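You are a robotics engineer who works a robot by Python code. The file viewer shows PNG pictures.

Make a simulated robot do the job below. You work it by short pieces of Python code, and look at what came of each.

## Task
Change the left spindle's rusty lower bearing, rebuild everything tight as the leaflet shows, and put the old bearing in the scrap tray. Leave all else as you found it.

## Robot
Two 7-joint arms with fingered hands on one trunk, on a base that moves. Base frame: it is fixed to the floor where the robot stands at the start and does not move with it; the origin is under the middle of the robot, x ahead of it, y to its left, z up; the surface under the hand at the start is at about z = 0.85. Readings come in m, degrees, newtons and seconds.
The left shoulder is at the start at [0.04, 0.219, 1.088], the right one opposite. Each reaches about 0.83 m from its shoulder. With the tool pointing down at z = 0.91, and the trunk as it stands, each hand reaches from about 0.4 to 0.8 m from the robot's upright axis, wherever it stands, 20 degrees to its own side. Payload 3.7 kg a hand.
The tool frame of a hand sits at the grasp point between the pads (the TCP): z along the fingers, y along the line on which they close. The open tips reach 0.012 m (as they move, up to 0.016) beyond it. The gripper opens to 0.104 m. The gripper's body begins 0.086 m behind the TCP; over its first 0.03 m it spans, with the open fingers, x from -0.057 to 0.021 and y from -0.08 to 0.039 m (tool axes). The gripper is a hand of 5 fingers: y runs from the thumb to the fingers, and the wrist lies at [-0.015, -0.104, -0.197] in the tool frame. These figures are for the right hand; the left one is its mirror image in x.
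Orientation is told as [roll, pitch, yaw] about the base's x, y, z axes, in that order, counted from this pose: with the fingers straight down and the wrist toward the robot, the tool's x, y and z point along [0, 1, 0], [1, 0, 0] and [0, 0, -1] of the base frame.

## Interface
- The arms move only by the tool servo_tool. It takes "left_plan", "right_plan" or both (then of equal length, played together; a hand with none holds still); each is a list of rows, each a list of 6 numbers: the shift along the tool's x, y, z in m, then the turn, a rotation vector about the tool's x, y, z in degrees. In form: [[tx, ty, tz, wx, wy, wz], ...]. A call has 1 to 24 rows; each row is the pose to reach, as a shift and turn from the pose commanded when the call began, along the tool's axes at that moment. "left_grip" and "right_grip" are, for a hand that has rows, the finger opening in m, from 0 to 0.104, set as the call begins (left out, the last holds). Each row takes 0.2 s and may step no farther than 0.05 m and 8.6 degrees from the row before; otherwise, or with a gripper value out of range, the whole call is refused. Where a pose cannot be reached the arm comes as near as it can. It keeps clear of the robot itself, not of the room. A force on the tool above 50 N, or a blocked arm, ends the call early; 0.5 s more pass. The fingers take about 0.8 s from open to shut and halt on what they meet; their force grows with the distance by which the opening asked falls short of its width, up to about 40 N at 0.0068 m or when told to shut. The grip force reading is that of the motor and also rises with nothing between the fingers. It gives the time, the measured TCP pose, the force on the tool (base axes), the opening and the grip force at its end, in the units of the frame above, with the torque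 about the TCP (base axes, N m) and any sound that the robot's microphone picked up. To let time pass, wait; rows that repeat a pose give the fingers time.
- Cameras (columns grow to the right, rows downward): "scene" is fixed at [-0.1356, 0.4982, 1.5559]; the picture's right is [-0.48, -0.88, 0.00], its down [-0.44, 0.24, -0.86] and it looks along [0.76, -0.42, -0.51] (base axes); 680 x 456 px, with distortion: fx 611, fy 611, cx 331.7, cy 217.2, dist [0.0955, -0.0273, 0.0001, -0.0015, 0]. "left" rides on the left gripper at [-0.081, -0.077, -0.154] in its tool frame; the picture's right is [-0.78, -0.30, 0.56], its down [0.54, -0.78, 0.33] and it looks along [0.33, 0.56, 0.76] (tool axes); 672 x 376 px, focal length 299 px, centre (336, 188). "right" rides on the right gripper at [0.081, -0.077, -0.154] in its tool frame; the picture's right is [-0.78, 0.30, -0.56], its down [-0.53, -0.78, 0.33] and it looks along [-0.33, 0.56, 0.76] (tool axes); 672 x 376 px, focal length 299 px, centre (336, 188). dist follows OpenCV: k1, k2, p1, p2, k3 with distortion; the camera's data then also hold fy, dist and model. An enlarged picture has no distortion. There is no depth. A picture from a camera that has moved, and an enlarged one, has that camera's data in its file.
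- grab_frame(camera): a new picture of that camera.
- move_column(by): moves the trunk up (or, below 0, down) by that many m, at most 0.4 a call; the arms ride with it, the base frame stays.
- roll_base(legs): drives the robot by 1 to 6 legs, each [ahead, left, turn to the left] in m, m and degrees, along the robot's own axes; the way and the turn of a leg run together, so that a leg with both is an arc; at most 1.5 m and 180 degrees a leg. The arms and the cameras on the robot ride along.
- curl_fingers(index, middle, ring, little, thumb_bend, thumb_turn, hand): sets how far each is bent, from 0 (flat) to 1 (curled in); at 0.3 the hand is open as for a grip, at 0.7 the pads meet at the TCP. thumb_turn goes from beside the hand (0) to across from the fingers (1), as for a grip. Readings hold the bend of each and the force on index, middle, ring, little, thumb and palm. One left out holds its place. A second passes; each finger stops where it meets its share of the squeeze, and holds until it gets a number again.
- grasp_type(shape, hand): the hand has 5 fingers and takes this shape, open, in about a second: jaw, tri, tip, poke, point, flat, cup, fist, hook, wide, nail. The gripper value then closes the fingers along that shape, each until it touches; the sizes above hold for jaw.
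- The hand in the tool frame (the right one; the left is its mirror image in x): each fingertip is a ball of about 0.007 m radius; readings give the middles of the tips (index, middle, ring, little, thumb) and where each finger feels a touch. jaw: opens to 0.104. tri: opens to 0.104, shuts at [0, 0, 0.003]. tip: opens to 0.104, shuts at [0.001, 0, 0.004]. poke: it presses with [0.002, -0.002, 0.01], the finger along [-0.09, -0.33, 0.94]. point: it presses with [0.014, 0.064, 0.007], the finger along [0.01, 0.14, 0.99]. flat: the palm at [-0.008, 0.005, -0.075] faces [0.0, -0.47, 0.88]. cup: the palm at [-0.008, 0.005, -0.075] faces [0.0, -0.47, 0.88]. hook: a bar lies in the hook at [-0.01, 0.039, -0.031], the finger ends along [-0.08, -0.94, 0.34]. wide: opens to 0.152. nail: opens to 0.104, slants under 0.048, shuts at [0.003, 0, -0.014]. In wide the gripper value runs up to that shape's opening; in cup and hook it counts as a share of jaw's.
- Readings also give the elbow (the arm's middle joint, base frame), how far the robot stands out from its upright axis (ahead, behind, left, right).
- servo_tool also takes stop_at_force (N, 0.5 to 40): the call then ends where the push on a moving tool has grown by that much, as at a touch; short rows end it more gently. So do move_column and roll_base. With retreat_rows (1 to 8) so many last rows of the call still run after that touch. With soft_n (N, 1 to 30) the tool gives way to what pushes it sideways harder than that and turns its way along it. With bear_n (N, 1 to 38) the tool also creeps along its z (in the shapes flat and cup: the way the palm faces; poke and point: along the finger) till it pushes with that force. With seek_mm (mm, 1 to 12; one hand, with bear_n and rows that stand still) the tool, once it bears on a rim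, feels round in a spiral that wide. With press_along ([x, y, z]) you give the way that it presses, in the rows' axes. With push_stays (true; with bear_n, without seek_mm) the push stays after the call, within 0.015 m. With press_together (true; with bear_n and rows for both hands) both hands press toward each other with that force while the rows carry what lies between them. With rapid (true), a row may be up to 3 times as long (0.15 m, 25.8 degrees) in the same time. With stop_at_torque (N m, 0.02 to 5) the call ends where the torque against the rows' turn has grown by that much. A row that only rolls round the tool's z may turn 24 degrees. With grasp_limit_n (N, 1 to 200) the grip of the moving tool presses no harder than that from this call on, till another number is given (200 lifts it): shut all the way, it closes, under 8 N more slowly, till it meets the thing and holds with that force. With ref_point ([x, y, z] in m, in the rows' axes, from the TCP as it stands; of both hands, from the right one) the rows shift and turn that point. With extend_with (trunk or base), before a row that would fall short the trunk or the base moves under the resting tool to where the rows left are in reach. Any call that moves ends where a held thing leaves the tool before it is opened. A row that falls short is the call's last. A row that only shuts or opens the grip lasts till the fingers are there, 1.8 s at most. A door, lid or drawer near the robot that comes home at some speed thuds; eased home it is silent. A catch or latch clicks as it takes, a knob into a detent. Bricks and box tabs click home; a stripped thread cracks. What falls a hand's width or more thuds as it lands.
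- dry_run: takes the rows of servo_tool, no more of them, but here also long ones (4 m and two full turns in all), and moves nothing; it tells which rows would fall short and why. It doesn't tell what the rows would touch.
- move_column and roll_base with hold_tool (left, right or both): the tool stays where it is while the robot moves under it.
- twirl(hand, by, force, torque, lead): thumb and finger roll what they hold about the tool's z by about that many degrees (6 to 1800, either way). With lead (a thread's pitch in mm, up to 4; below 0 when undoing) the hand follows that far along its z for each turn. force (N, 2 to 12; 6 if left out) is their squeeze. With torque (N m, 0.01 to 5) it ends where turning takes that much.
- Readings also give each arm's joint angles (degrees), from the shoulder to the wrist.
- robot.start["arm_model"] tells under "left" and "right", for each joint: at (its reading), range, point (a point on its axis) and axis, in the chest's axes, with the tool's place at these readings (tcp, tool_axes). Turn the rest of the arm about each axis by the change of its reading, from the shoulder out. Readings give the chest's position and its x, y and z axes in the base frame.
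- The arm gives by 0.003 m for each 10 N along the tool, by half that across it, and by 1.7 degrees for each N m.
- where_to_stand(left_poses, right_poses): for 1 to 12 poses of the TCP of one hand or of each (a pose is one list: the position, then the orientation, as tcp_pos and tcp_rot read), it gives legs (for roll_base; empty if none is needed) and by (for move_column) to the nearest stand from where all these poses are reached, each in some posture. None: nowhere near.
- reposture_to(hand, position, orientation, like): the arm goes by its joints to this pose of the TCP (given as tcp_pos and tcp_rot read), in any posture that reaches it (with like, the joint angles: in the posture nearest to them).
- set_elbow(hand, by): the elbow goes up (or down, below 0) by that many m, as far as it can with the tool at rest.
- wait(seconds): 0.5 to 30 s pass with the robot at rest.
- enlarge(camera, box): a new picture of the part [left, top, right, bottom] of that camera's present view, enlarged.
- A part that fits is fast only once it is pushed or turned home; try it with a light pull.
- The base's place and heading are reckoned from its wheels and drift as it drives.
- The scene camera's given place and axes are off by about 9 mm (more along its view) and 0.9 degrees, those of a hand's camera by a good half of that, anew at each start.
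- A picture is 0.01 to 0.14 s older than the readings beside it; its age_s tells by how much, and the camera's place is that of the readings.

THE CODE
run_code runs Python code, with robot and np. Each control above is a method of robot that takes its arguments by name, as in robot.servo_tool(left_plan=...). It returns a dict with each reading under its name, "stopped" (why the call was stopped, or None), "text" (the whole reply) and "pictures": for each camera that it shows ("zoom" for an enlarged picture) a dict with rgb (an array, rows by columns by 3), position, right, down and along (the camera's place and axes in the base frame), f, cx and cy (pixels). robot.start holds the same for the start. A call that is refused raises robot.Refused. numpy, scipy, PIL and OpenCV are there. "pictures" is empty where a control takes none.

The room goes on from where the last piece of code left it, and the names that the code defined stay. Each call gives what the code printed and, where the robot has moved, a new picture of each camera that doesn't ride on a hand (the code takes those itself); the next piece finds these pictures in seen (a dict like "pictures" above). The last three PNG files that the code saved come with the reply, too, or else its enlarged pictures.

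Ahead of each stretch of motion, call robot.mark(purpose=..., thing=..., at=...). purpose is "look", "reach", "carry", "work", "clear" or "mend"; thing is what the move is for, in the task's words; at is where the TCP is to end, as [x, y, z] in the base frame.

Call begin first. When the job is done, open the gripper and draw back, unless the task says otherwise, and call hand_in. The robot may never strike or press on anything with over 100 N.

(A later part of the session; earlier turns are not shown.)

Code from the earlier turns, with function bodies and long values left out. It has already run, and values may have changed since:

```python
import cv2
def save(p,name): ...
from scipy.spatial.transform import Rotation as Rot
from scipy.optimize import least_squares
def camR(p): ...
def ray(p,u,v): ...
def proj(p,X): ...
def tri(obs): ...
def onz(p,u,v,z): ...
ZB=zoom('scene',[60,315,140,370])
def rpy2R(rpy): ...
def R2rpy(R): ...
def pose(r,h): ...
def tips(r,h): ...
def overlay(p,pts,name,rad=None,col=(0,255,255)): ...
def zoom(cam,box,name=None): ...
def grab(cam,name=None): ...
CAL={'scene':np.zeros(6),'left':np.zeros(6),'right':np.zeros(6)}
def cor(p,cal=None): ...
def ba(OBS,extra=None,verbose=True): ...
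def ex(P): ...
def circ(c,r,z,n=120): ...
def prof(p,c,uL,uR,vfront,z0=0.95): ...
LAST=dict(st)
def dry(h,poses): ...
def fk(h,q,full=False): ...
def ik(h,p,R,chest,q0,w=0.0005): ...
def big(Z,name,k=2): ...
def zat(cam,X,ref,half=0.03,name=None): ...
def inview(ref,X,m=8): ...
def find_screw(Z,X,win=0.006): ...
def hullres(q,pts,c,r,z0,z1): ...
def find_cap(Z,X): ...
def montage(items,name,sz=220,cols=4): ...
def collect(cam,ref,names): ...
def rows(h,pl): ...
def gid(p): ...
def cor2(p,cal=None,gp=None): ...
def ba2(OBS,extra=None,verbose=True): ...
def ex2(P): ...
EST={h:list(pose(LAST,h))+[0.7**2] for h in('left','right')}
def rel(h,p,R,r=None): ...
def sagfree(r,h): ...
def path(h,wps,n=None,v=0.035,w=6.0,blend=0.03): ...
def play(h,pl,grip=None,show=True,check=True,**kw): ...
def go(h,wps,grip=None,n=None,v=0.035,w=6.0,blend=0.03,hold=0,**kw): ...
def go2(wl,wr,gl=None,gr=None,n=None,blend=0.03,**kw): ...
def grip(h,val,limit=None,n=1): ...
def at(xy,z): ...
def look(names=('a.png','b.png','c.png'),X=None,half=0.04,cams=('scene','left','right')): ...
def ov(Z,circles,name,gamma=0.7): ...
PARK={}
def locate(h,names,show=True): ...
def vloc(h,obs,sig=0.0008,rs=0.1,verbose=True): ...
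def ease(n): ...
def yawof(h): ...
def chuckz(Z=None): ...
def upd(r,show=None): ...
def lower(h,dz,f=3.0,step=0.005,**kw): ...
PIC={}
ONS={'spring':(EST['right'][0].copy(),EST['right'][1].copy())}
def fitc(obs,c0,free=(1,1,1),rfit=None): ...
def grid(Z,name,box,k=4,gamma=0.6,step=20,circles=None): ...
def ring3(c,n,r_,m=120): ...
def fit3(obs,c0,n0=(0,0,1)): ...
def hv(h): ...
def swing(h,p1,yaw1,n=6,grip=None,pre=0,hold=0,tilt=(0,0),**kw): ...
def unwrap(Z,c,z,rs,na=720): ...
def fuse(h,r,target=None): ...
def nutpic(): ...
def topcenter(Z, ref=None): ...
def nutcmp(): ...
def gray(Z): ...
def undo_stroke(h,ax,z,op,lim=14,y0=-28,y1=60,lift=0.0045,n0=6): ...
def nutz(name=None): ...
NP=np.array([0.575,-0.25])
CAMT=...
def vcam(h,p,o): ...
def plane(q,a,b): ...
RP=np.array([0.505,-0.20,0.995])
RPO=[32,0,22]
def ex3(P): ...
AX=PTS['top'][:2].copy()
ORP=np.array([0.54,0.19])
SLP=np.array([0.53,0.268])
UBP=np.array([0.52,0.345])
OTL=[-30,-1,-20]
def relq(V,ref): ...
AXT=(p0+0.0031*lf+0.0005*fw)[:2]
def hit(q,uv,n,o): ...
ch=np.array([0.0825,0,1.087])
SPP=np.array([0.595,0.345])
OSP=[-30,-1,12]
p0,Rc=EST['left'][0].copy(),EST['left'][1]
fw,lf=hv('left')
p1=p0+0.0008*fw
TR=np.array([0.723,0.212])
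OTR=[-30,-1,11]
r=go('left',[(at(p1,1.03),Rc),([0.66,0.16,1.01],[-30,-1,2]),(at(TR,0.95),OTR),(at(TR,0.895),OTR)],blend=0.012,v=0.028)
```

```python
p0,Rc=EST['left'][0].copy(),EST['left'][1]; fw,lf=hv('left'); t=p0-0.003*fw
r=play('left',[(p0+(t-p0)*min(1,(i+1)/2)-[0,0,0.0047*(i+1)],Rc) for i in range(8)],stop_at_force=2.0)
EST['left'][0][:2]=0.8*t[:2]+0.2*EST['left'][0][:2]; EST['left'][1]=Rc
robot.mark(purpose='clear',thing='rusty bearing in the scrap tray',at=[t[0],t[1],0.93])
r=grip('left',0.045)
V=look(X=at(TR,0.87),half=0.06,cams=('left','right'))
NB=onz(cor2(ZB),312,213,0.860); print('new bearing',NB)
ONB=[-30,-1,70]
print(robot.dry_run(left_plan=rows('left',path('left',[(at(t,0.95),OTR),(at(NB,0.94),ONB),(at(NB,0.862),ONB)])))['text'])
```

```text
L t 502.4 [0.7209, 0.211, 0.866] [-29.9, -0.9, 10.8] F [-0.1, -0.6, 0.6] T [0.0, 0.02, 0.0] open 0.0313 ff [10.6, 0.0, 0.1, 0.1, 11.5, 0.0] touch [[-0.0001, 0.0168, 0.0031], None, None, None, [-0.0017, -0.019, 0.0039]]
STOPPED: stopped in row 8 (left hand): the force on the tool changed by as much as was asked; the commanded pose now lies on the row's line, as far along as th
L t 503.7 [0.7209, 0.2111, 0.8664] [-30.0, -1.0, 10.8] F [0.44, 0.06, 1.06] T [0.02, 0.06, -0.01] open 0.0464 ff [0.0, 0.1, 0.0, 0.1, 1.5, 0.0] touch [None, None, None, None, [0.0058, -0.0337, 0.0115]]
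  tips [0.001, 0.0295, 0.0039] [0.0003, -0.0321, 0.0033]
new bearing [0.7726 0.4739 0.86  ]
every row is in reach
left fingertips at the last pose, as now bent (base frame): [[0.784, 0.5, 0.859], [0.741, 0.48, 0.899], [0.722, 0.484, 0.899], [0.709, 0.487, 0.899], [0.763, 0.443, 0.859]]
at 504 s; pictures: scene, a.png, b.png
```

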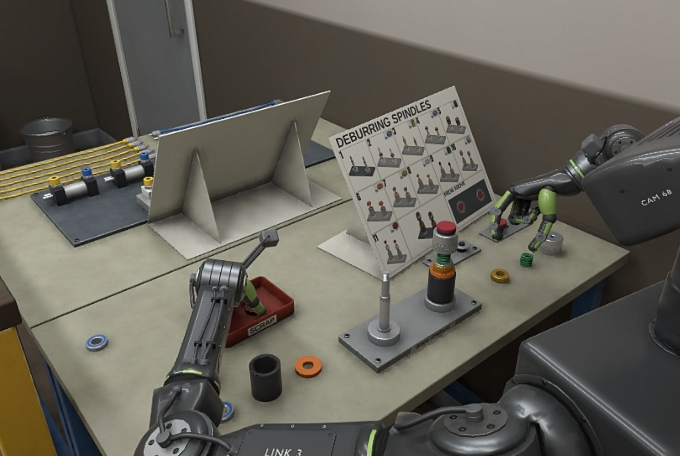

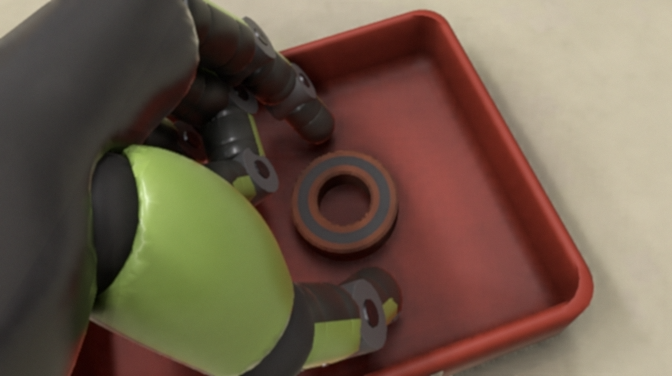

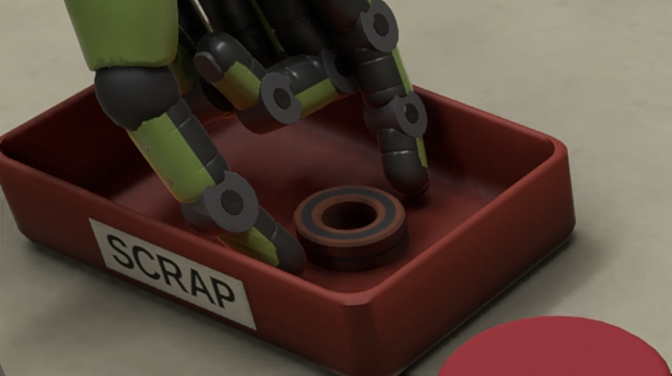

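```python
robot.mark(purpose='reach',thing='new bearing',at=[NB[0],NB[1],0.863])
ONB=[-30,1,68]; Rn=rpy2R(ONB); fwn=Rn[:,1].copy(); fwn[2]=0; fwn/=np.linalg.norm(fwn); lfn=np.array([-fwn[1],fwn[0],0])
NT=(NB+0.003*lfn)[:2]
p0=EST['left'][0].copy()
r=go('left',[(at(p0,0.935),OTR),([0.75,0.35,0.95],[-30,0,45]),(at(NT,0.93),ONB),(at(NT,0.89),ONB)],blend=0.02,v=0.03)
print(r['left_joint angles'],r['left_elbow'])
V=look(X=at(NB,0.875),half=0.04)
```

```text
L t 507.9 [0.7698, 0.4751, 0.8905] [-30.1, 1.1, 67.9] F [-0.2, -0.3, 0.1] T [-0.01, -0.01, 0.02] open 0.0455 ff [0.0, 0.0, 0.0, 0.0, 0.0, 0.1] touch None
[71.2, 48.6, -60.1, 61.2, 39.7, -64.0, 92.3] [0.3331, 0.4458, 1.0264]
at 508 s; pictures: scene, a.png, b.png, c.png
```

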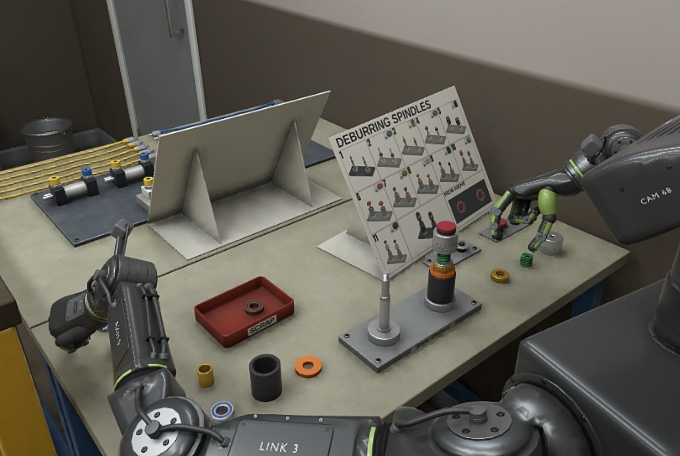

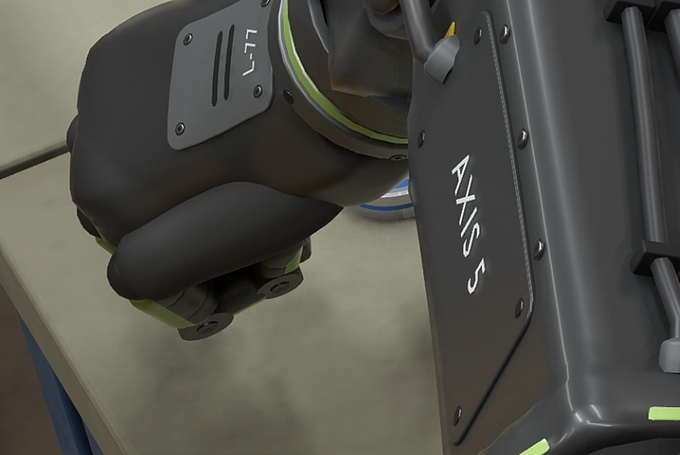

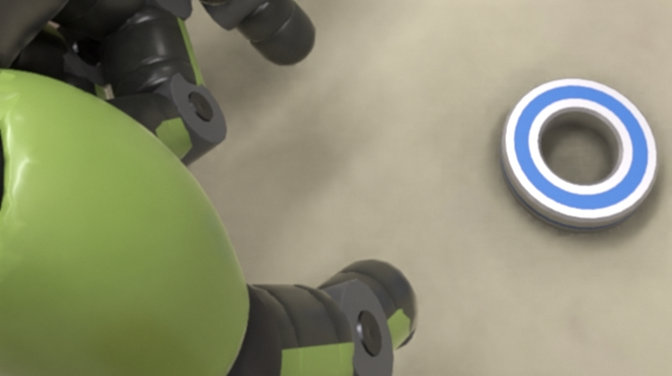

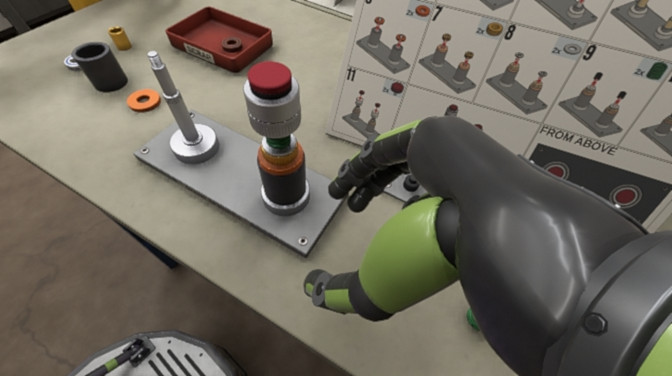

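```python
print('expected in scene zoom',proj(cor2(V['scene']),NB),'seen ~ (395,195)',onz(cor2(V['scene']),395,192,0.86))
print('left cam',onz(cor2(V['left']),580,147,0.86))
print(r['text'][-700:])
Z=zoom('scene',[30,280,170,374],'a.png'); grab('left','b.png');
```

```text
expected in scene zoom [[347.7018 267.4555]] seen ~ (395,195) [0.8002 0.455  0.86  ]
left cam [0.8239 0.4486 0.86  ]
.1
right_shape: tri
right_bend: [0.51, 0.52, 0.95, 0.96, 0.51, 1.0]
right_finger forces: [0.0, 0.0, 0.1, 0.1, 0.0, 0.1]
right_fingertips: [[0.0089, 0.0312, 0.0038], [-0.0091, 0.031, 0.0038], [-0.0254, -0.0069, -0.0556], [-0.0358, -0.0096, -0.061], [0.0005, -0.0318, 0.0025]]
right_joint angles: [97.9, 75.1, -85.9, 115.3, -68.2, 54.6, -153.8]
right_elbow: [0.2203, -0.5219, 1.1002]
left joints allow a turn about the tool's z of: [50.0, -40.0]
trunk travel left (down, up): [-0.324, 0.147]
robot x, y, heading: [0.0822, 0.0025, 0.1]
stands out: [0.712, 0.386, 0.539, 0.587]
chest position: [0.0816, -0.0004, 1.0885]
chest axes: [[1.0, -0.0005, -0.0018], [0.0005, 1.0, -0.0001], [0.0018, 0.0001, 1.0]]
at 508 s; pictures: a.png, b.png
```

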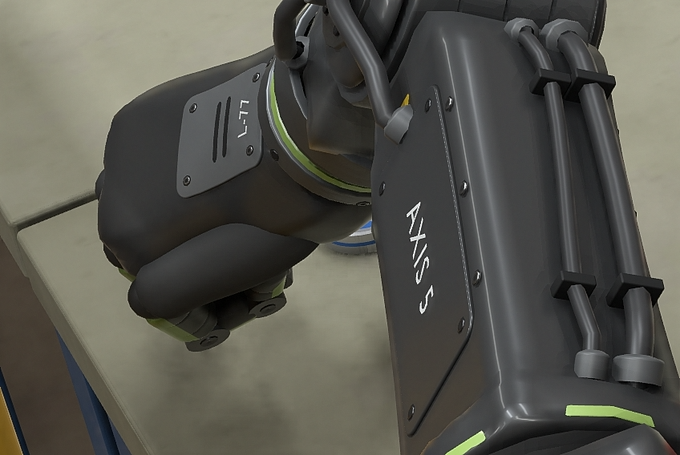

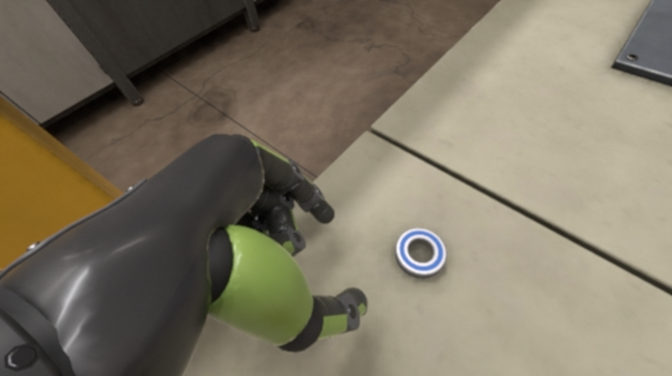

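```python
def blue_center(Z,X,zt):
    """centre of the blue seal ring on a level bearing whose top is at zt"""
    q=cor2(Z); im=cv2.GaussianBlur(np.asarray(Z['rgb']).astype(np.float32),(0,0),1)
    m=((im[...,2]>1.35*im[...,0])&(im[...,2]>40)).astype(np.uint8); n,lab,stt,cen=cv2.connectedComponentsWithStats(m); u,v=proj(q,X)[0]
    k=1+np.argmax([stt[i,4]*(np.hypot(*(cen[i]-[u,v]))<120) for i in range(1,n)])
    cs=max(cv2.findContours((lab==k).astype(np.uint8),cv2.RETR_EXTERNAL,cv2.CHAIN_APPROX_NONE)[0],key=len)[::3,0].astype(float)
    P=np.array([onz(q,a,b,zt) for a,b in cs])[:,:2]
    s=least_squares(lambda x:(np.hypot(*(P-x[:2]).T)-x[2])*1000,np.r_[P.mean(0),0.014],x_scale=.001,loss='cauchy',f_scale=0.3)
    return np.r_[s.x[:2],zt],round(s.x[2]*1000,2),round(float(np.median(np.abs(s.fun))),2)
NB2=np.array([0.8239,0.4486,0.86]); Zb=zat('left',NB2,grab('left'),0.03)
NB2,rb,e=blue_center(Zb,NB2,0.86); print(NB2,rb,e,'ub ref',blue_center(PIC['ub'],at(UBP,0.86),0.86),PARK['ub'][0])
pm=np.array(LAST['left_tcp_pos']); d=(NB2+0.0032*lfn-0.001*fwn-pm); d[2]=0
t=EST['left'][0]+d; t[2]=0.876
robot.mark(purpose='reach',thing='new bearing',at=[t[0],t[1],0.863])
r=go('left',[(at(t,0.889),ONB),(t,ONB)],grip=0.054,v=0.018,blend=0.008)
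print(r['left_joint angles'])
Zb=zat('left',NB2,grab('left'),0.04,'a.png'); c,rb,e=blue_center(Zb,NB2,0.86); pm=np.array(LAST['left_tcp_pos']); print(c,rb,e,'TCP-obj fwd,left',(pm-c)@fwn,(pm-c)@lfn)
```

```text
[0.8243 0.4489 0.86  ] 14.94 0.03 ub ref (array([0.521, 0.346, 0.86 ]), np.float64(14.99), 0.05) [0.5197 0.3453 0.8628]
L t 509.5 [0.8208, 0.4495, 0.8753] [-29.9, 1.1, 68.0] F [0.3, 0.8, -0.1] T [-0.01, -0.01, -0.01] open 0.0523 ff [0.0, 0.1, 0.1, 0.0, 0.0, 0.1] touch None
[75.4, 35.0, -60.4, 40.5, 37.2, -57.9, 87.5]
[0.8262 0.4473 0.86  ] 14.81 0.05 TCP-obj fwd,left 4.226417711139598e-05 0.005827067865788717
at 510 s; pictures: scene, a.png
```

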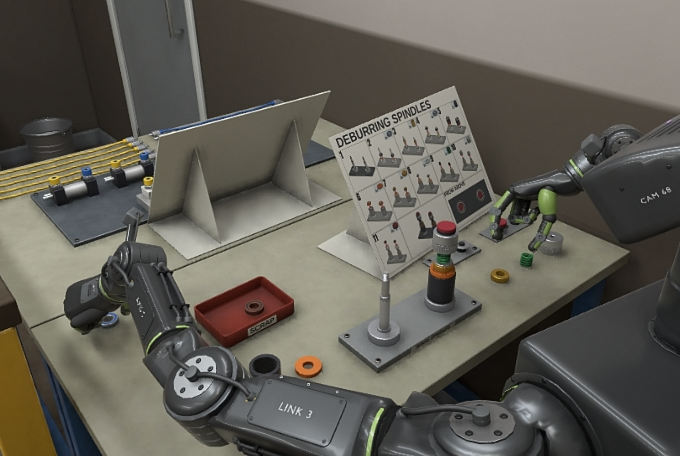

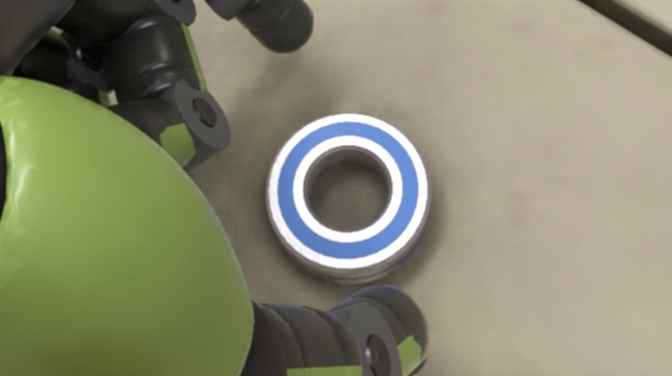

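```python
p0,Rc=EST['left'][0].copy(),EST['left'][1]; t=p0-0.0025*lfn
r=play('left',[(p0+(t-p0)*min(1,(i+1)/2)-[0,0,0.003*(i+1)],Rc) for i in range(7)],stop_at_force=2.0)
EST['left'][0][:2]=0.8*t[:2]+0.2*EST['left'][0][:2]; EST['left'][1]=Rc
Zb=zat('left',NB2,grab('left'),0.04,'a.png'); c,rb,e=blue_center(Zb,NB2,0.86); pm=np.array(LAST['left_tcp_pos']); print(c,rb,e,'TCP-obj fwd,left',(pm-c)@fwn,(pm-c)@lfn)
Z=zat('scene',NB2,grab('scene'),0.04,'b.png')
```

```text
L t 511.3 [0.8249, 0.4482, 0.8634] [-30.1, 1.0, 68.0] F [0.1, -0.5, 0.9] T [0.01, -0.02, -0.02] open 0.0519 ff [0.6, 0.0, 0.1, 0.1, 0.1, 0.1] touch [[0.0052, 0.0361, 0.0116], None, None, None, None]
STOPPED: stopped in row 6 (left hand): the force on the tool changed by as much as was asked; the commanded pose now lies on the row's line, as far along as th
[0.825  0.4473 0.86  ] 14.83 0.05 TCP-obj fwd,left 0.0007957020921383195 0.00038097557140192814
at 511 s; pictures: scene, a.png, b.png
```

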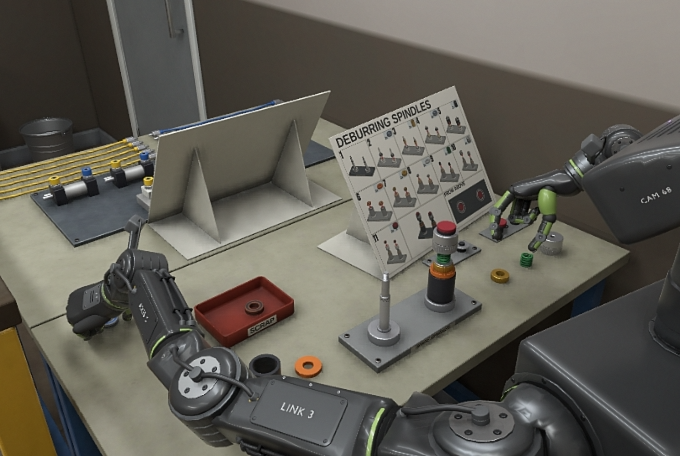

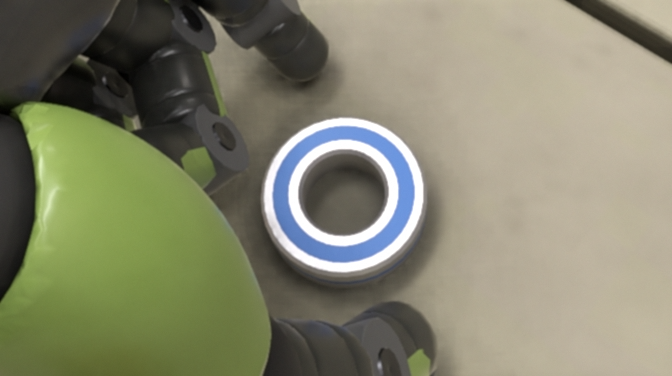

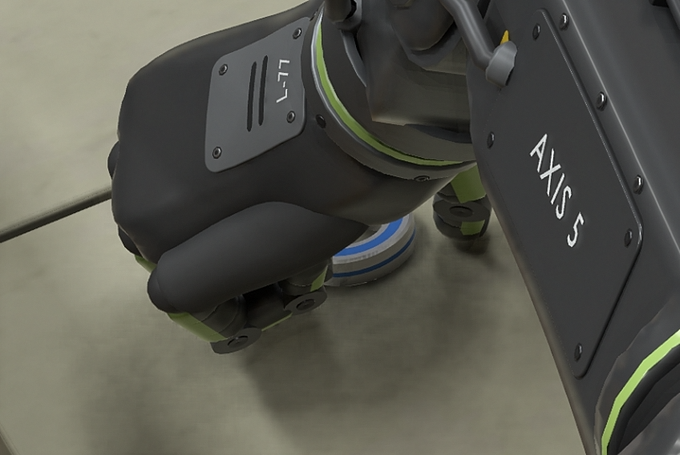

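```python
p0,Rc=EST['left'][0].copy(),EST['left'][1]; ONB2=[-30,-0.7,68]
r=play('left',[(p0+0.001*lfn-[0,0,0.0015],rpy2R(ONB2))]*2)
r=grip('left',0.0,limit=8); print(r['left_fingertips'])
Zb=zat('left',NB2,grab('left'),0.04,'a.png'); Z=zat('scene',NB2,grab('scene'),0.04,'b.png')
```

```text
L t 511.8 [0.8217, 0.4483, 0.8632] [-30.2, -0.8, 67.9] F [0.0, 0.0, 1.2] T [-0.07, 0.03, -0.03] open 0.0526 ff [0.1, 0.1, 0.1, 0.0, 1.7, 0.0] touch [None, None, None, None, [0.0052, -0.0366, 0.0116]]
L t 513.3 [0.8219, 0.4479, 0.8627] [-30.2, -0.7, 67.9] F [-0.28, -0.67, 2.2] T [-0.06, -0.01, 0.01] open 0.0322 ff [5.4, 0.0, 0.0, 0.1, 7.1, 0.1] touch [[0.0006, 0.0152, 0.0043], None, None, None, [0.0005, -0.0209, 0.0053]]
  tips [0.0001, 0.02, 0.003] [-0.0007, -0.0248, 0.0022]
[[0.0001, 0.02, 0.003], [0.0074, -0.0027, -0.0497], [0.0252, -0.0071, -0.0578], [0.0367, -0.0083, -0.0626], [-0.0007, -0.0248, 0.0022]]
at 513 s; pictures: scene, a.png, b.png
```

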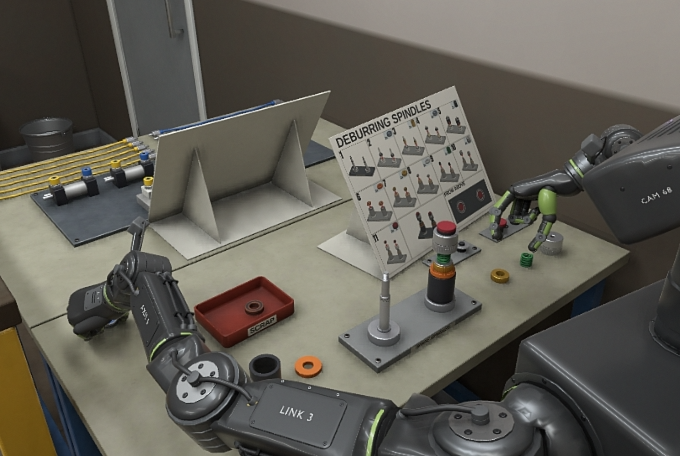

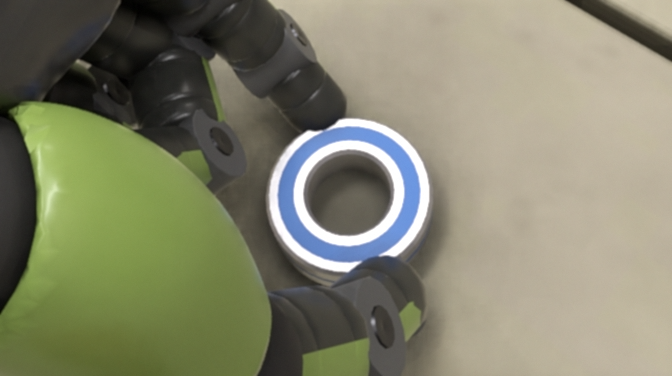

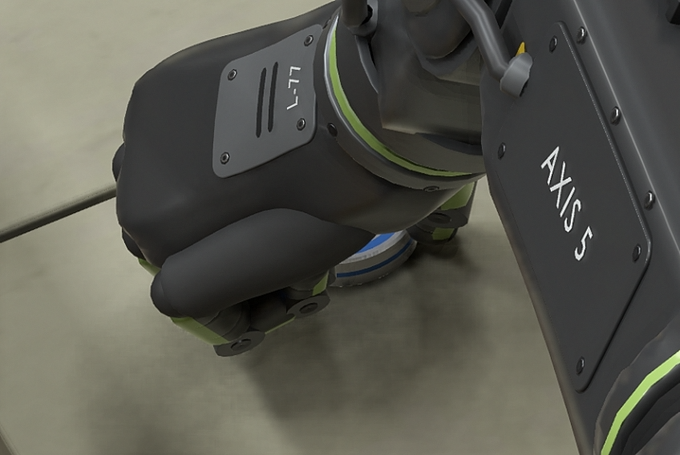

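```python
robot.mark(purpose='carry',thing='new bearing onto the left shaft',at=[AXT[0],AXT[1],0.897])
p0,Rc=EST['left'][0].copy(),EST['left'][1]
r=play('left',[(p0+[0,0,d],Rc) for d in(0.003,0.007,0.011,0.013)]); print(r['left_fingertips'])
Zb=zat('left',NB2,grab('left'),0.04,'a.png'); Z=zat('scene',NB2,grab('scene'),0.04,'b.png')
```

```text
L t 514.6 [0.8225, 0.4494, 0.8739] [-30.2, -0.7, 67.9] F [0.0, -0.3, -0.8] T [0.0, -0.03, 0.02] open 0.031 ff [2.9, 0.0, 0.0, 0.0, 2.8, 0.0] touch [[-0.0016, 0.015, 0.0032], None, None, None, [-0.0004, -0.0188, 0.0039]]
[[0.0001, 0.0193, 0.0046], [0.0078, -0.0018, -0.0544], [0.0248, -0.0063, -0.0621], [0.0357, -0.0075, -0.0668], [-0.001, -0.025, 0.0033]]
at 515 s; pictures: scene, a.png, b.png
```

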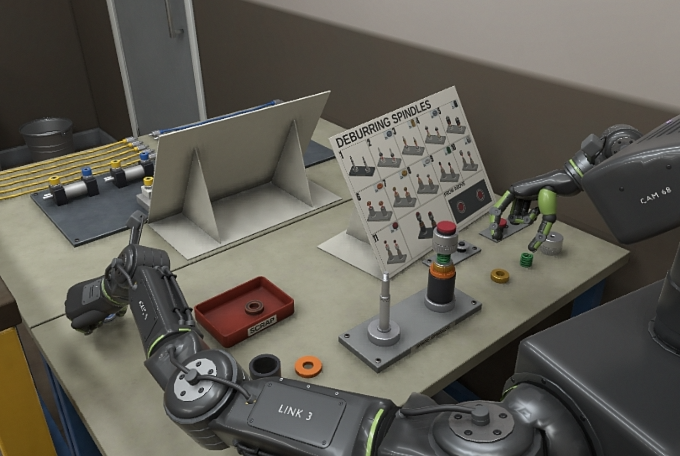

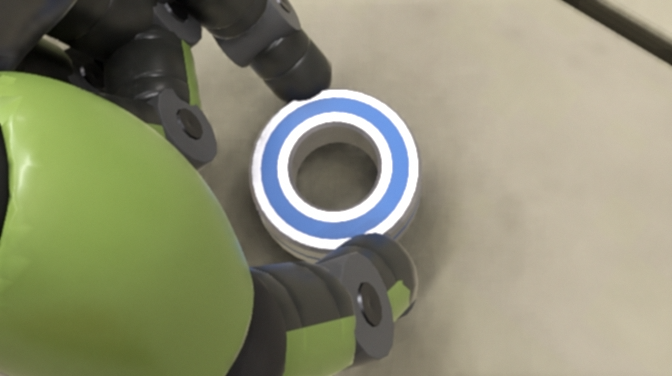

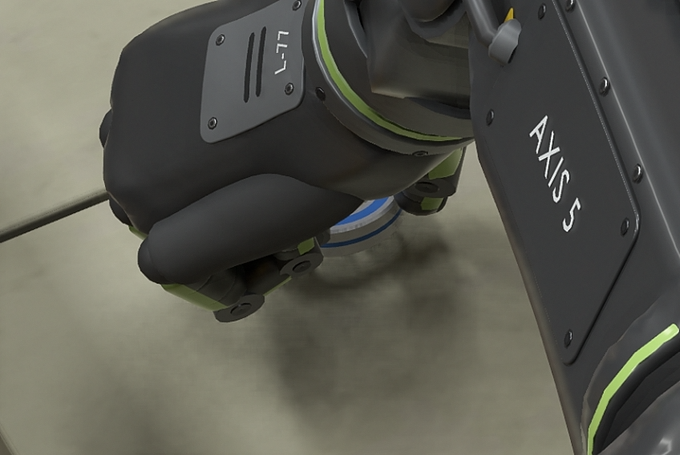

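```python
Z0=Zb
r=grip('left',0.0,limit=7,n=3); print(r['left_fingertips'],r['left_grasp_force'])
Zb=zat('left',NB2,grab('left'),0.04,'a.png')
zt=LAST['left_tcp_pos'][2]-0.003
print(blue_center(Z0,at(NB2,zt),zt),blue_center(Zb,at(NB2,zt),zt))
```

```text
L t 515.3 [0.8225, 0.4496, 0.874] [-30.2, -0.8, 67.9] F [0.09, -0.06, -0.67] T [0.03, 0.03, 0.0] open 0.0314 ff [2.7, 0.0, 0.0, 0.0, 2.6, 0.1] touch [[-0.001, 0.0148, 0.0038], None, None, None, [-0.0002, -0.0186, 0.0043]]
  tips [0.0001, 0.0193, 0.0046] [-0.001, -0.025, 0.0033]
[[0.0001, 0.0193, 0.0046], [0.0078, -0.0027, -0.0544], [0.0248, -0.0063, -0.0621], [0.0357, -0.0075, -0.0668], [-0.001, -0.025, 0.0033]] 2.7
(array([0.8254, 0.4492, 0.871 ]), np.float64(14.97), 0.06) (array([0.8253, 0.4493, 0.871 ]), np.float64(14.97), 0.05)
at 515 s; pictures: scene, a.png
```

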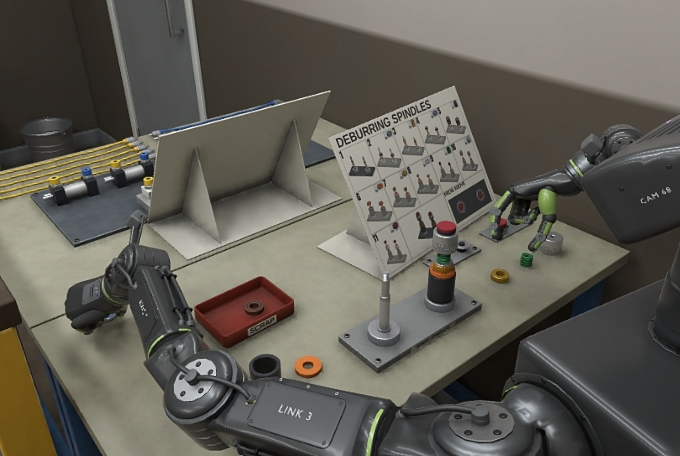

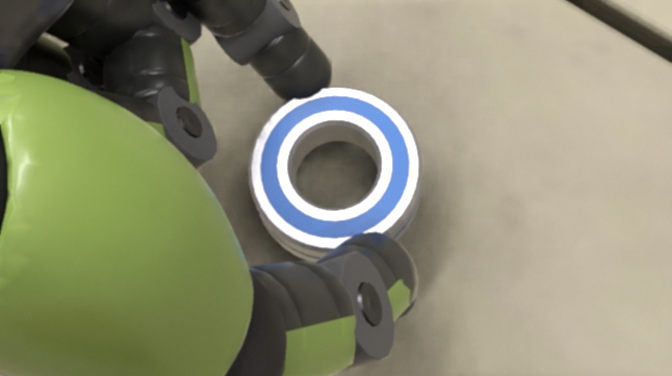

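```python
p0,Rc=EST['left'][0].copy(),EST['left'][1]
r=go('left',[(at(p0,0.915),Rc),([0.72,0.29,0.965],[-30,-0.7,28]),([0.57,0.10,1.026],[-30,-0.7,-12]),(at(AXT,1.026),[-30,-0.7,-20])],n=24,blend=0.025)
V=look(X=at(AX,1.005),half=0.035)
```

```text
L t 518.1 [0.7287, 0.3024, 0.96] [-29.9, -0.9, 31.5] F [-0.2, 0.3, 0.2] T [-0.05, 0.03, 0.03] open 0.0127 ff [0.0, 0.1, 0.0, 0.1, 0.1, 0.1] touch None
STOPPED: stopped in row 12 (left hand): the held thing left the tool; the commanded pose is now the measured one
at 519 s; pictures: scene, a.png, b.png, c.png
```

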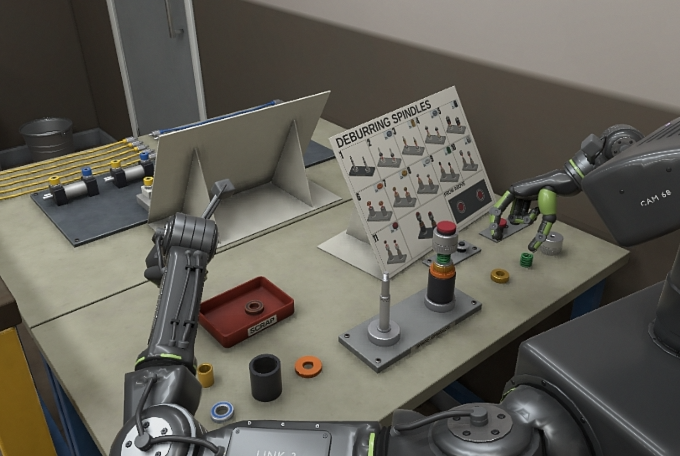

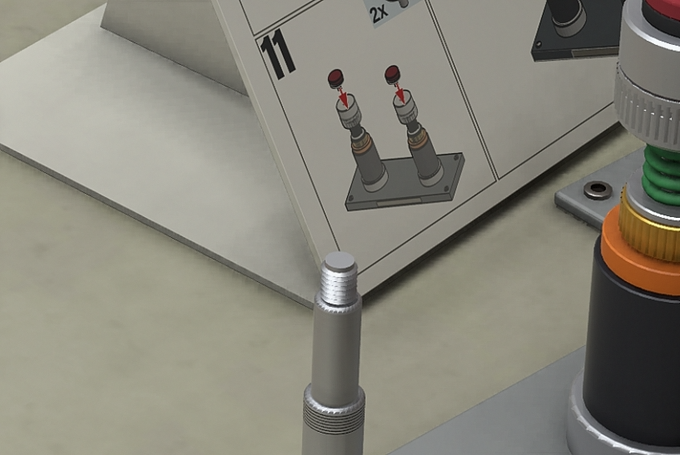

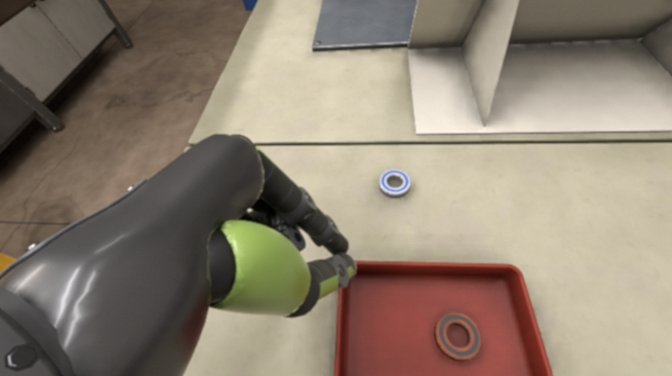

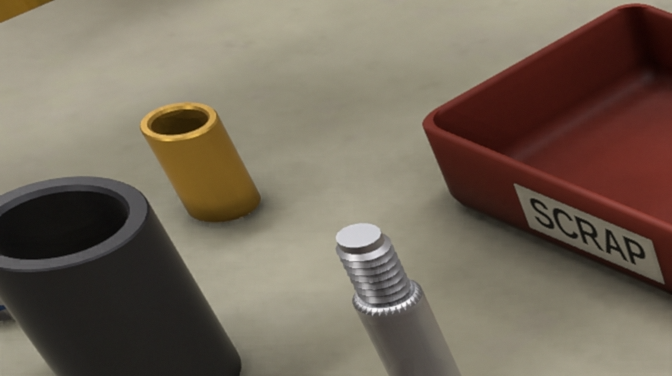

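```python
print(r['text'][-300:])
Lp=grab('left'); X=onz(cor2(Lp),395,181,0.86); Zb=zat('left',X,Lp,0.03,'a.png'); NB3,rb,e=blue_center(Zb,X,0.86); print(NB3,rb,e)
for o_ in ([0,-1,0],[0,-1,10],[0,-1,20],[0,-3,10],[0,-1,35]):
    x,e1,e2=ik('left',at(NB3,0.862),rpy2R(o_),ch,np.array(LAST['left_joint angles']),w=0.002); pts=fk('left',x,True)[2]+ch
    print(o_,np.round(x),round(e1,1),'elbow',np.round(pts[3],2),'j6',np.round(pts[5],2))
    print('   ',robot.dry_run(left_plan=rows('left',path('left',[(at(NB3,0.93),o_),(at(NB3,0.858),o_)])))['text'][:260])
```

```text
heading: [0.0822, 0.0025, 0.1]
stands out: [0.678, 0.387, 0.533, 0.587]
chest position: [0.0828, 0.0002, 1.0857]
chest axes: [[1.0, -0.0005, -0.002], [0.0005, 1.0, -0.0002], [0.002, 0.0002, 1.0]]
stopped in row 12 (left hand): the held thing left the tool; the commanded pose is now the measured one
[0.8659 0.2797 0.86  ] 14.99 0.04
[0, -1, 0] [ 84.   9. -50.   8.  53. -49.  -4.] 22.8 elbow [0.44 0.26 1.07] j6 [0.73 0.29 1.05]
    left hand would fall short: row 9, 10, 11, 12, 13 (row 9: the arm is stretched; short by 0.016 m and 5.0 degrees; no clear posture reaches the last pose from here; it does with the base 0.1 m ahead and 0.0 to the left; with extend_with the robot looks for a pl
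[0, -1, 10] [ 84.   8. -48.   8.  42. -49.  11.] 20.8 elbow [0.44 0.25 1.07] j6 [0.73 0.27 1.05]
    left hand would fall short: row 8, 9, 10, 11, 12 (row 8: the arm is stretched; short by 0.013 m and 3.0 degrees; no clear posture reaches the last pose from here; it does with the base 0.1 m ahead and 0.0 to the left; it does with the tool turned by [5.0, -30.
[0, -1, 20] [ 84.   6. -49.   8.  34. -51.  25.] 21.5 elbow [0.44 0.24 1.07] j6 [0.73 0.26 1.05]
    left hand would fall short: row 7, 8, 9, 10, 11 (row 7: the arm is stretched; short by 0.011 m and 2.0 degrees; no clear posture reaches the last pose from here; it does with the base 0.1 m ahead and 0.0 to the left; with extend_with the robot looks for a plac
[0, -3, 10] [ 84.   8. -49.   8.  43. -48.  11.] 16.3 elbow [0.44 0.25 1.07] j6 [0.73 0.27 1.05]
    left hand would fall short: row 8, 9, 10, 11, 12 (row 8: the arm is stretched; short by 0.008 m and 2.0 degrees; no clear posture reaches the last pose from here; it does with the base 0.1 m ahead and 0.0 to the left; it does with the tool turned by [5.0, -30.
[0, -1, 35] [ 85.   4. -63.   8.  37. -56.  46.] 27.2 elbow [0.44 0.23 1.07] j6 [0.73 0.23 1.05]
    left hand would fall short: row 6, 7, 8, 9, 10 (row 6: the arm is stretched; short by 0.009 m and 2.0 degrees; no clear posture reaches the last pose from here; it does with the base 0.1 m ahead and 0.0 to the left; with extend_with the robot looks for a place
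at 519 s; pictures: scene, a.png
```

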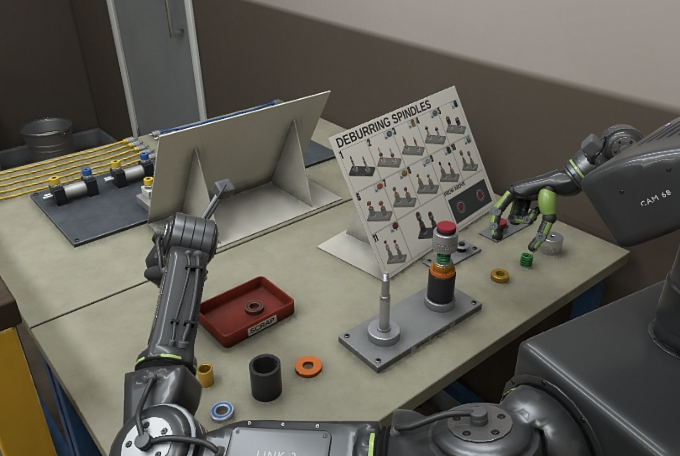

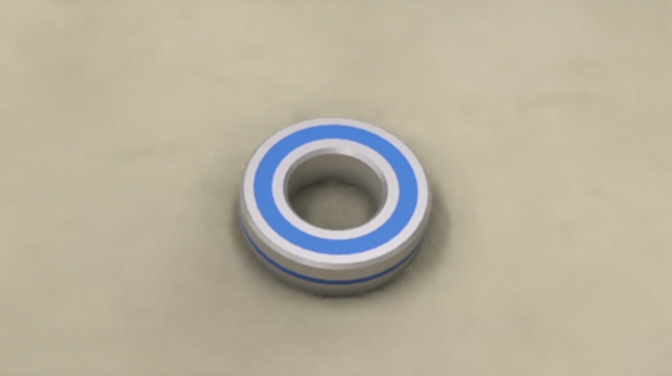

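```python
ch2=ch+[0.045,0,0]; qL=np.array([89.8,33.9,-72.6,119.1,63.2,-87.5,62.2]); qR=np.array([101,18,-90,108,-115,78,-106.])
for h,q,p,o_ in [('left',np.array(LAST['left_joint angles']),at(NB3,0.862),[0,-1,10]),('left',qL,at(AX,1.03),[0,-1,-20]),('left',qL,at(AX,1.08),[0,-1,-20]),('left',qL,at(AX,0.93),[0,-1,-20]),('left',qL,at(AX,0.893),[-24,-1,-20]),('left',qL,at(UBP,0.862),[0,-1,0]),('left',qL,at(SLP,0.9),[0,-1,-10]),('left',qL,at(ORP,0.861),[0,-1,-10]),('left',qL,at(SPP,0.88),[0,-1,0]),
   ('right',qR,at(AX,0.954),[0,0,-28]),('right',qR,at(AX,0.954),[0,0,60]),('right',qR,at(AX,1.03),[0,0,-28]),('right',qR,at(NP,0.862),[0,0,12]),('right',qR,RP,RPO)]:
    x,e1,e2=ik(h,np.array(p),rpy2R(o_),ch2,q,w=0.002); pts=fk(h,x,True)[2]+ch2
    print(h,np.round(p,2),o_,np.round(x),round(e1,1),'elbow',np.round(pts[3],2))
Z=grab('right','a.png')
```

```text
left [0.87 0.28 0.86] [0, -1, 10] [ 80.  20. -66.  34.  53. -59.  25.] 0.0 elbow [0.47 0.31 1.05]
left [0.53 0.05 1.03] [0, -1, -20] [ 97.  33. -68. 123.  73. -95.  67.] 0.0 elbow [0.44 0.38 1.13]
left [0.53 0.05 1.08] [0, -1, -20] [102.  31. -64. 117.  79. -98.  64.] 0.0 elbow [0.44 0.37 1.16]
left [0.53 0.05 0.93] [0, -1, -20] [ 85.  35. -76. 129.  57. -89.  70.] 0.0 elbow [0.43 0.39 1.07]
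left [0.53 0.05 0.89] [-24, -1, -20] [ 69.  49. -71. 128.  59. -62.  67.] 0.0 elbow [0.37 0.45 1.02]
left [0.52 0.34 0.86] [0, -1, 0] [ 78.  91. -85. 132.  57. -58.  51.] 0.0 elbow [0.18 0.54 1.09]
left [0.53 0.27 0.9 ] [0, -1, -10] [ 80.  80. -78. 134.  63. -67.  50.] 0.0 elbow [0.24 0.53 1.08]
left [0.54 0.19 0.86] [0, -1, -10] [ 74.  63. -80. 135.  48. -74.  65.] 0.0 elbow [0.32 0.49 1.05]
left [0.6  0.34 0.88] [0, -1, 0] [ 78.  79. -79. 117.  62. -62.  45.] 0.0 elbow [0.25 0.53 1.07]
right [0.53 0.05 0.95] [0, 0, -28] [ 106.    1.  -92.  104. -104.  108.  -54.] 0.0 elbow [ 0.47 -0.21  1.17]
right [0.53 0.05 0.95] [0, 0, 60] [  95.   26.  -83.  112. -100.   64. -150.] 0.0 elbow [ 0.46 -0.34  1.12]
right [0.53 0.05 1.03] [0, 0, -28] [115.   2. -88.  99. -96. 109. -60.] 0.0 elbow [ 0.45 -0.21  1.22]
right [ 0.57 -0.25  0.86] [0, 0, 12] [  93.   70.  -99.  125. -121.   58. -128.] 0.0 elbow [ 0.29 -0.51  1.09]
right [ 0.5 -0.2  1. ] [32, 0, 22] [  96.   82.  -83.  124.  -69.   55. -151.] 0.0 elbow [ 0.23 -0.53  1.1 ]
at 519 s; pictures: a.png
```

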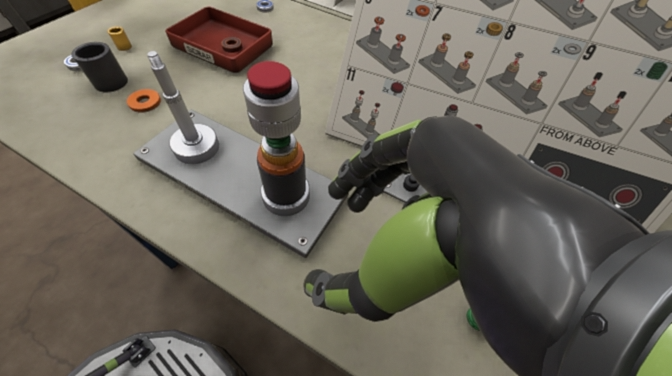

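```python
robot.mark(purpose='mend',thing='new bearing: pick it up again',at=[NB3[0],NB3[1],0.861])
r=upd(robot.roll_base(legs=[[0.045,0,0]],hold_tool='right'),'both'); print(r['robot x, y, heading'],r['chest position'])
fuse('left',r); fuse('right',r); ch=np.array([r['chest position'][0],0,1.087])
r=upd(robot.grasp_type(shape='tri',hand='left'))
ON3=[0,-0.5,10]
r=go('left',[(at(NB3,0.925),ON3),(at(NB3,0.882),ON3)],grip=0.054,v=0.025,w=5,blend=0.015); print(r['left_joint angles'])
Zb=zat('left',NB3,grab('left'),0.04,'a.png'); c,rb,e=blue_center(Zb,NB3,0.86); pm=np.array(LAST['left_tcp_pos']); fw,lf=hv('left'); print(c,rb,e,'TCP-obj fwd,left',(pm-c)@fw,(pm-c)@lf)
# reference: where a well centred bearing sat in this camera
cu=blue_center(PIC['ub_on'],at(AX,0.9337),0.9337); q=cor2(PIC['ub_on']); print(cu)
def intool(Z,X):
    """place of X in the tool frame as the hand camera alone has it"""
    q=cor2(Z); Y=camR(q).T@(X-q['position']); h=Z['cam']; t,A=CAMT[h]; U,S,Vt=np.linalg.svd(A.T); Rn=U@Vt; c=CAL[h]
    return t+Rn@c[:3]+Rn@Rot.from_rotvec(c[3:]).as_matrix()@Y
print('ub on shaft in tool',intool(PIC['ub_on'],cu[0]),'ub parked',intool(PIC['ub'],blue_center(PIC['ub'],at(UBP,0.86),0.86)[0]),'now',intool(Zb,c))
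```

```text
L t 520.2 [0.7748, 0.3016, 0.9608] [-29.8, -0.9, 31.5] F [-0.4, 1.1, -0.1] T [0.04, -0.02, 0.0] open 0.0001 ff [0.1, 0.0, 0.1, 0.0, 0.0, 0.1] touch None
R t 520.2 [0.5047, -0.1982, 0.996] [32.1, 0.2, 22.0] F [1.0, -0.7, 0.0] T [0.01, 0.01, 0.01] open 0.0483 ff [0.1, 0.0, 0.0, 0.0, 0.0, 0.0] touch None
[0.1248, 0.0018, -0.0] [0.1268, 0.0004, 1.0863]
L t 524.4 [0.8656, 0.2808, 0.8821] [0.1, -0.6, 9.9] F [0.1, -0.1, -0.3] T [0.03, -0.02, 0.0] open 0.053 ff [0.0, 0.0, 0.0, 0.0, 0.0, 0.2] touch None
[82.3, 21.1, -65.2, 35.4, 53.0, -61.4, 24.3]
[0.8657 0.2776 0.86  ] 15.02 0.05 TCP-obj fwd,left 0.00047001684505777985 0.0031574415497089524
(array([0.5348, 0.0489, 0.9337]), np.float64(12.08), 2.61)
ub on shaft in tool [0.     0.0036 0.    ] ub parked [-0.001   0.0026  0.0036] now [-0.0019 -0.0005  0.0233]
at 524 s; pictures: scene, a.png
```

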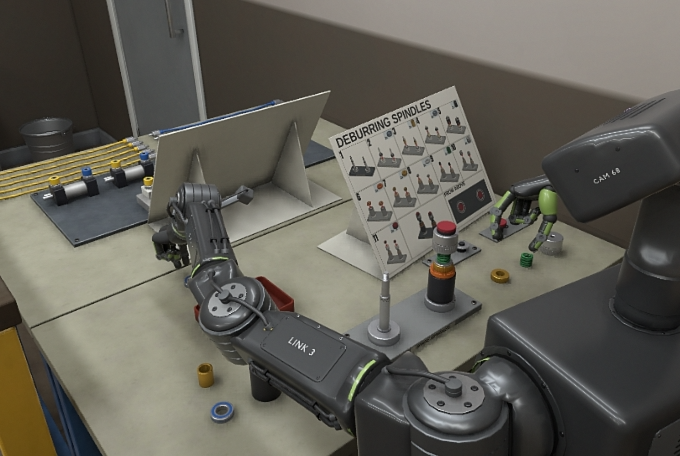

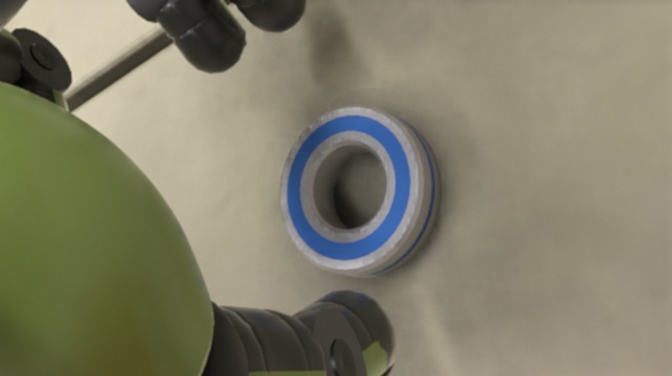

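```python
def descend(h,dxy,dz,f=2.0,step=0.004,nl=2):
    p0,Rc=EST[h][0].copy(),EST[h][1]; t=p0+np.r_[dxy[:2],0]; n=int(np.ceil(dz/step))
    r=play(h,[(p0+(t-p0)*min(1,(i+1)/nl)-[0,0,dz*(i+1)/n],Rc) for i in range(n)],stop_at_force=f)
    if r['stopped']: EST[h][0][:2]=0.8*t[:2]+0.2*EST[h][0][:2]; EST[h][1]=Rc; EST[h][2]=0.5**2
    return r
r=descend('left',-0.0008*lf-0.002*fw,0.028,f=3.0)
Zb=zat('left',NB3,grab('left'),0.04,'a.png'); c,rb,e=blue_center(Zb,NB3,0.86); print(rb,'now',intool(Zb,c))
```

```text
L t 526.3 [0.8641, 0.2783, 0.8612] [0.0, -0.6, 9.9] F [-0.9, -0.2, 1.0] T [0.0, 0.01, 0.03] open 0.053 ff [0.0, 0.0, 0.0, 0.0, 0.5, 0.0] touch [None, None, None, None, [-0.0039, -0.0392, 0.0122]]
STOPPED: stopped in row 7 (left hand): the force on the tool changed by as much as was asked; the commanded pose now lies on the row's line, as far along as th
15.02 now [-0.0012  0.0016  0.0027]
at 526 s; pictures: scene, a.png
```

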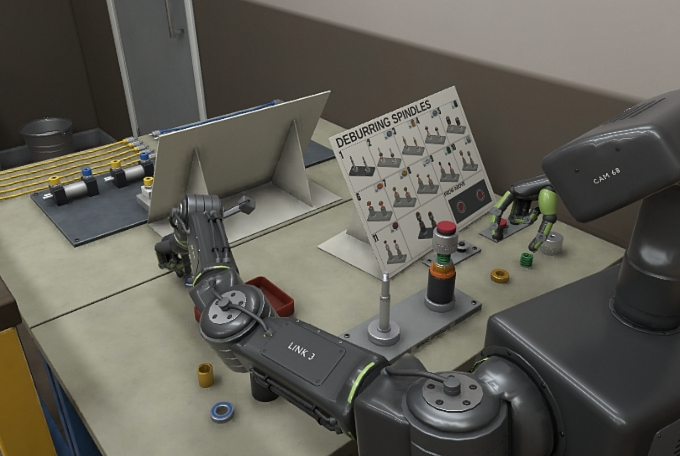

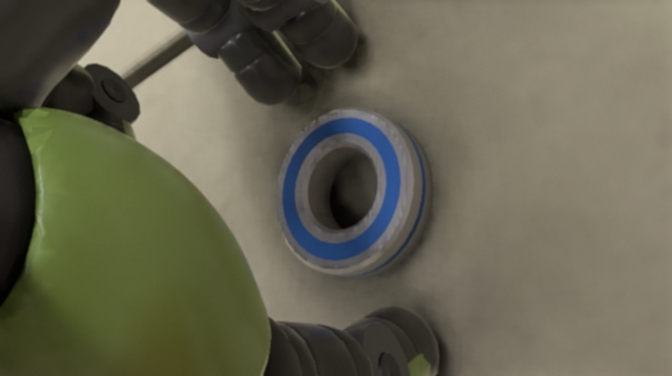

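```python
p0,Rc=EST['left'][0].copy(),EST['left'][1]
r=play('left',[(p0-[0,0,0.001],Rc)]*5,grip=0.0,grasp_limit_n=10); print(r['left_fingertips'])
p0=EST['left'][0].copy()
r=play('left',[(p0+[0,0,d],Rc) for d in(0.003,0.007,0.011,0.014,0.014,0.014)]); print(r['left_fingertips'],r['left_grasp_force'])
def inhand(name=None,zoff=-0.002):
    pm=np.array(LAST['left_tcp_pos']); X=pm+[0,0,zoff]; Z=zat('left',X,grab('left'),0.04,name); c,rb,e=blue_center(Z,X,X[2]); return np.round(intool(Z,c),4),rb,e
print(inhand('a.png'))
```

```text
L t 527.7 [0.8654, 0.2778, 0.8629] [0.0, -0.6, 9.8] F [-0.86, -0.16, 2.81] T [-0.05, 0.06, 0.05] open 0.0249 ff [1.3, 0.3, 0.0, 0.1, 3.8, 0.1] touch [[-0.0058, 0.0142, 0.0043], [0.0061, 0.0127, 0.0045], None, None, [-0.0024, -0.0261, 0.0092]]
[[-0.0088, 0.0192, 0.0051], [0.0086, 0.0184, 0.0038], [0.0252, -0.0076, -0.0549], [0.0362, -0.0081, -0.062], [0.0004, -0.0261, 0.0035]]
L t 529.0 [0.8655, 0.278, 0.8757] [0.0, -0.6, 9.9] F [0.29, -0.48, -0.55] T [0.0, 0.01, -0.03] open 0.0251 ff [4.2, 6.1, 0.0, 0.0, 10.4, 0.1] touch [[-0.0058, 0.0145, 0.0047], [0.0067, 0.0141, 0.0045], None, None, [-0.0008, -0.0186, 0.0028]]
[[-0.0092, 0.0193, 0.0037], [0.0093, 0.0181, 0.0039], [0.0252, -0.0056, -0.0638], [0.0359, -0.0067, -0.0698], [0.0002, -0.024, 0.0033]] 9.8
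(array([-0.0018, -0.0001,  0.0017]), np.float64(14.76), 0.07)
at 529 s; pictures: scene, a.png
```

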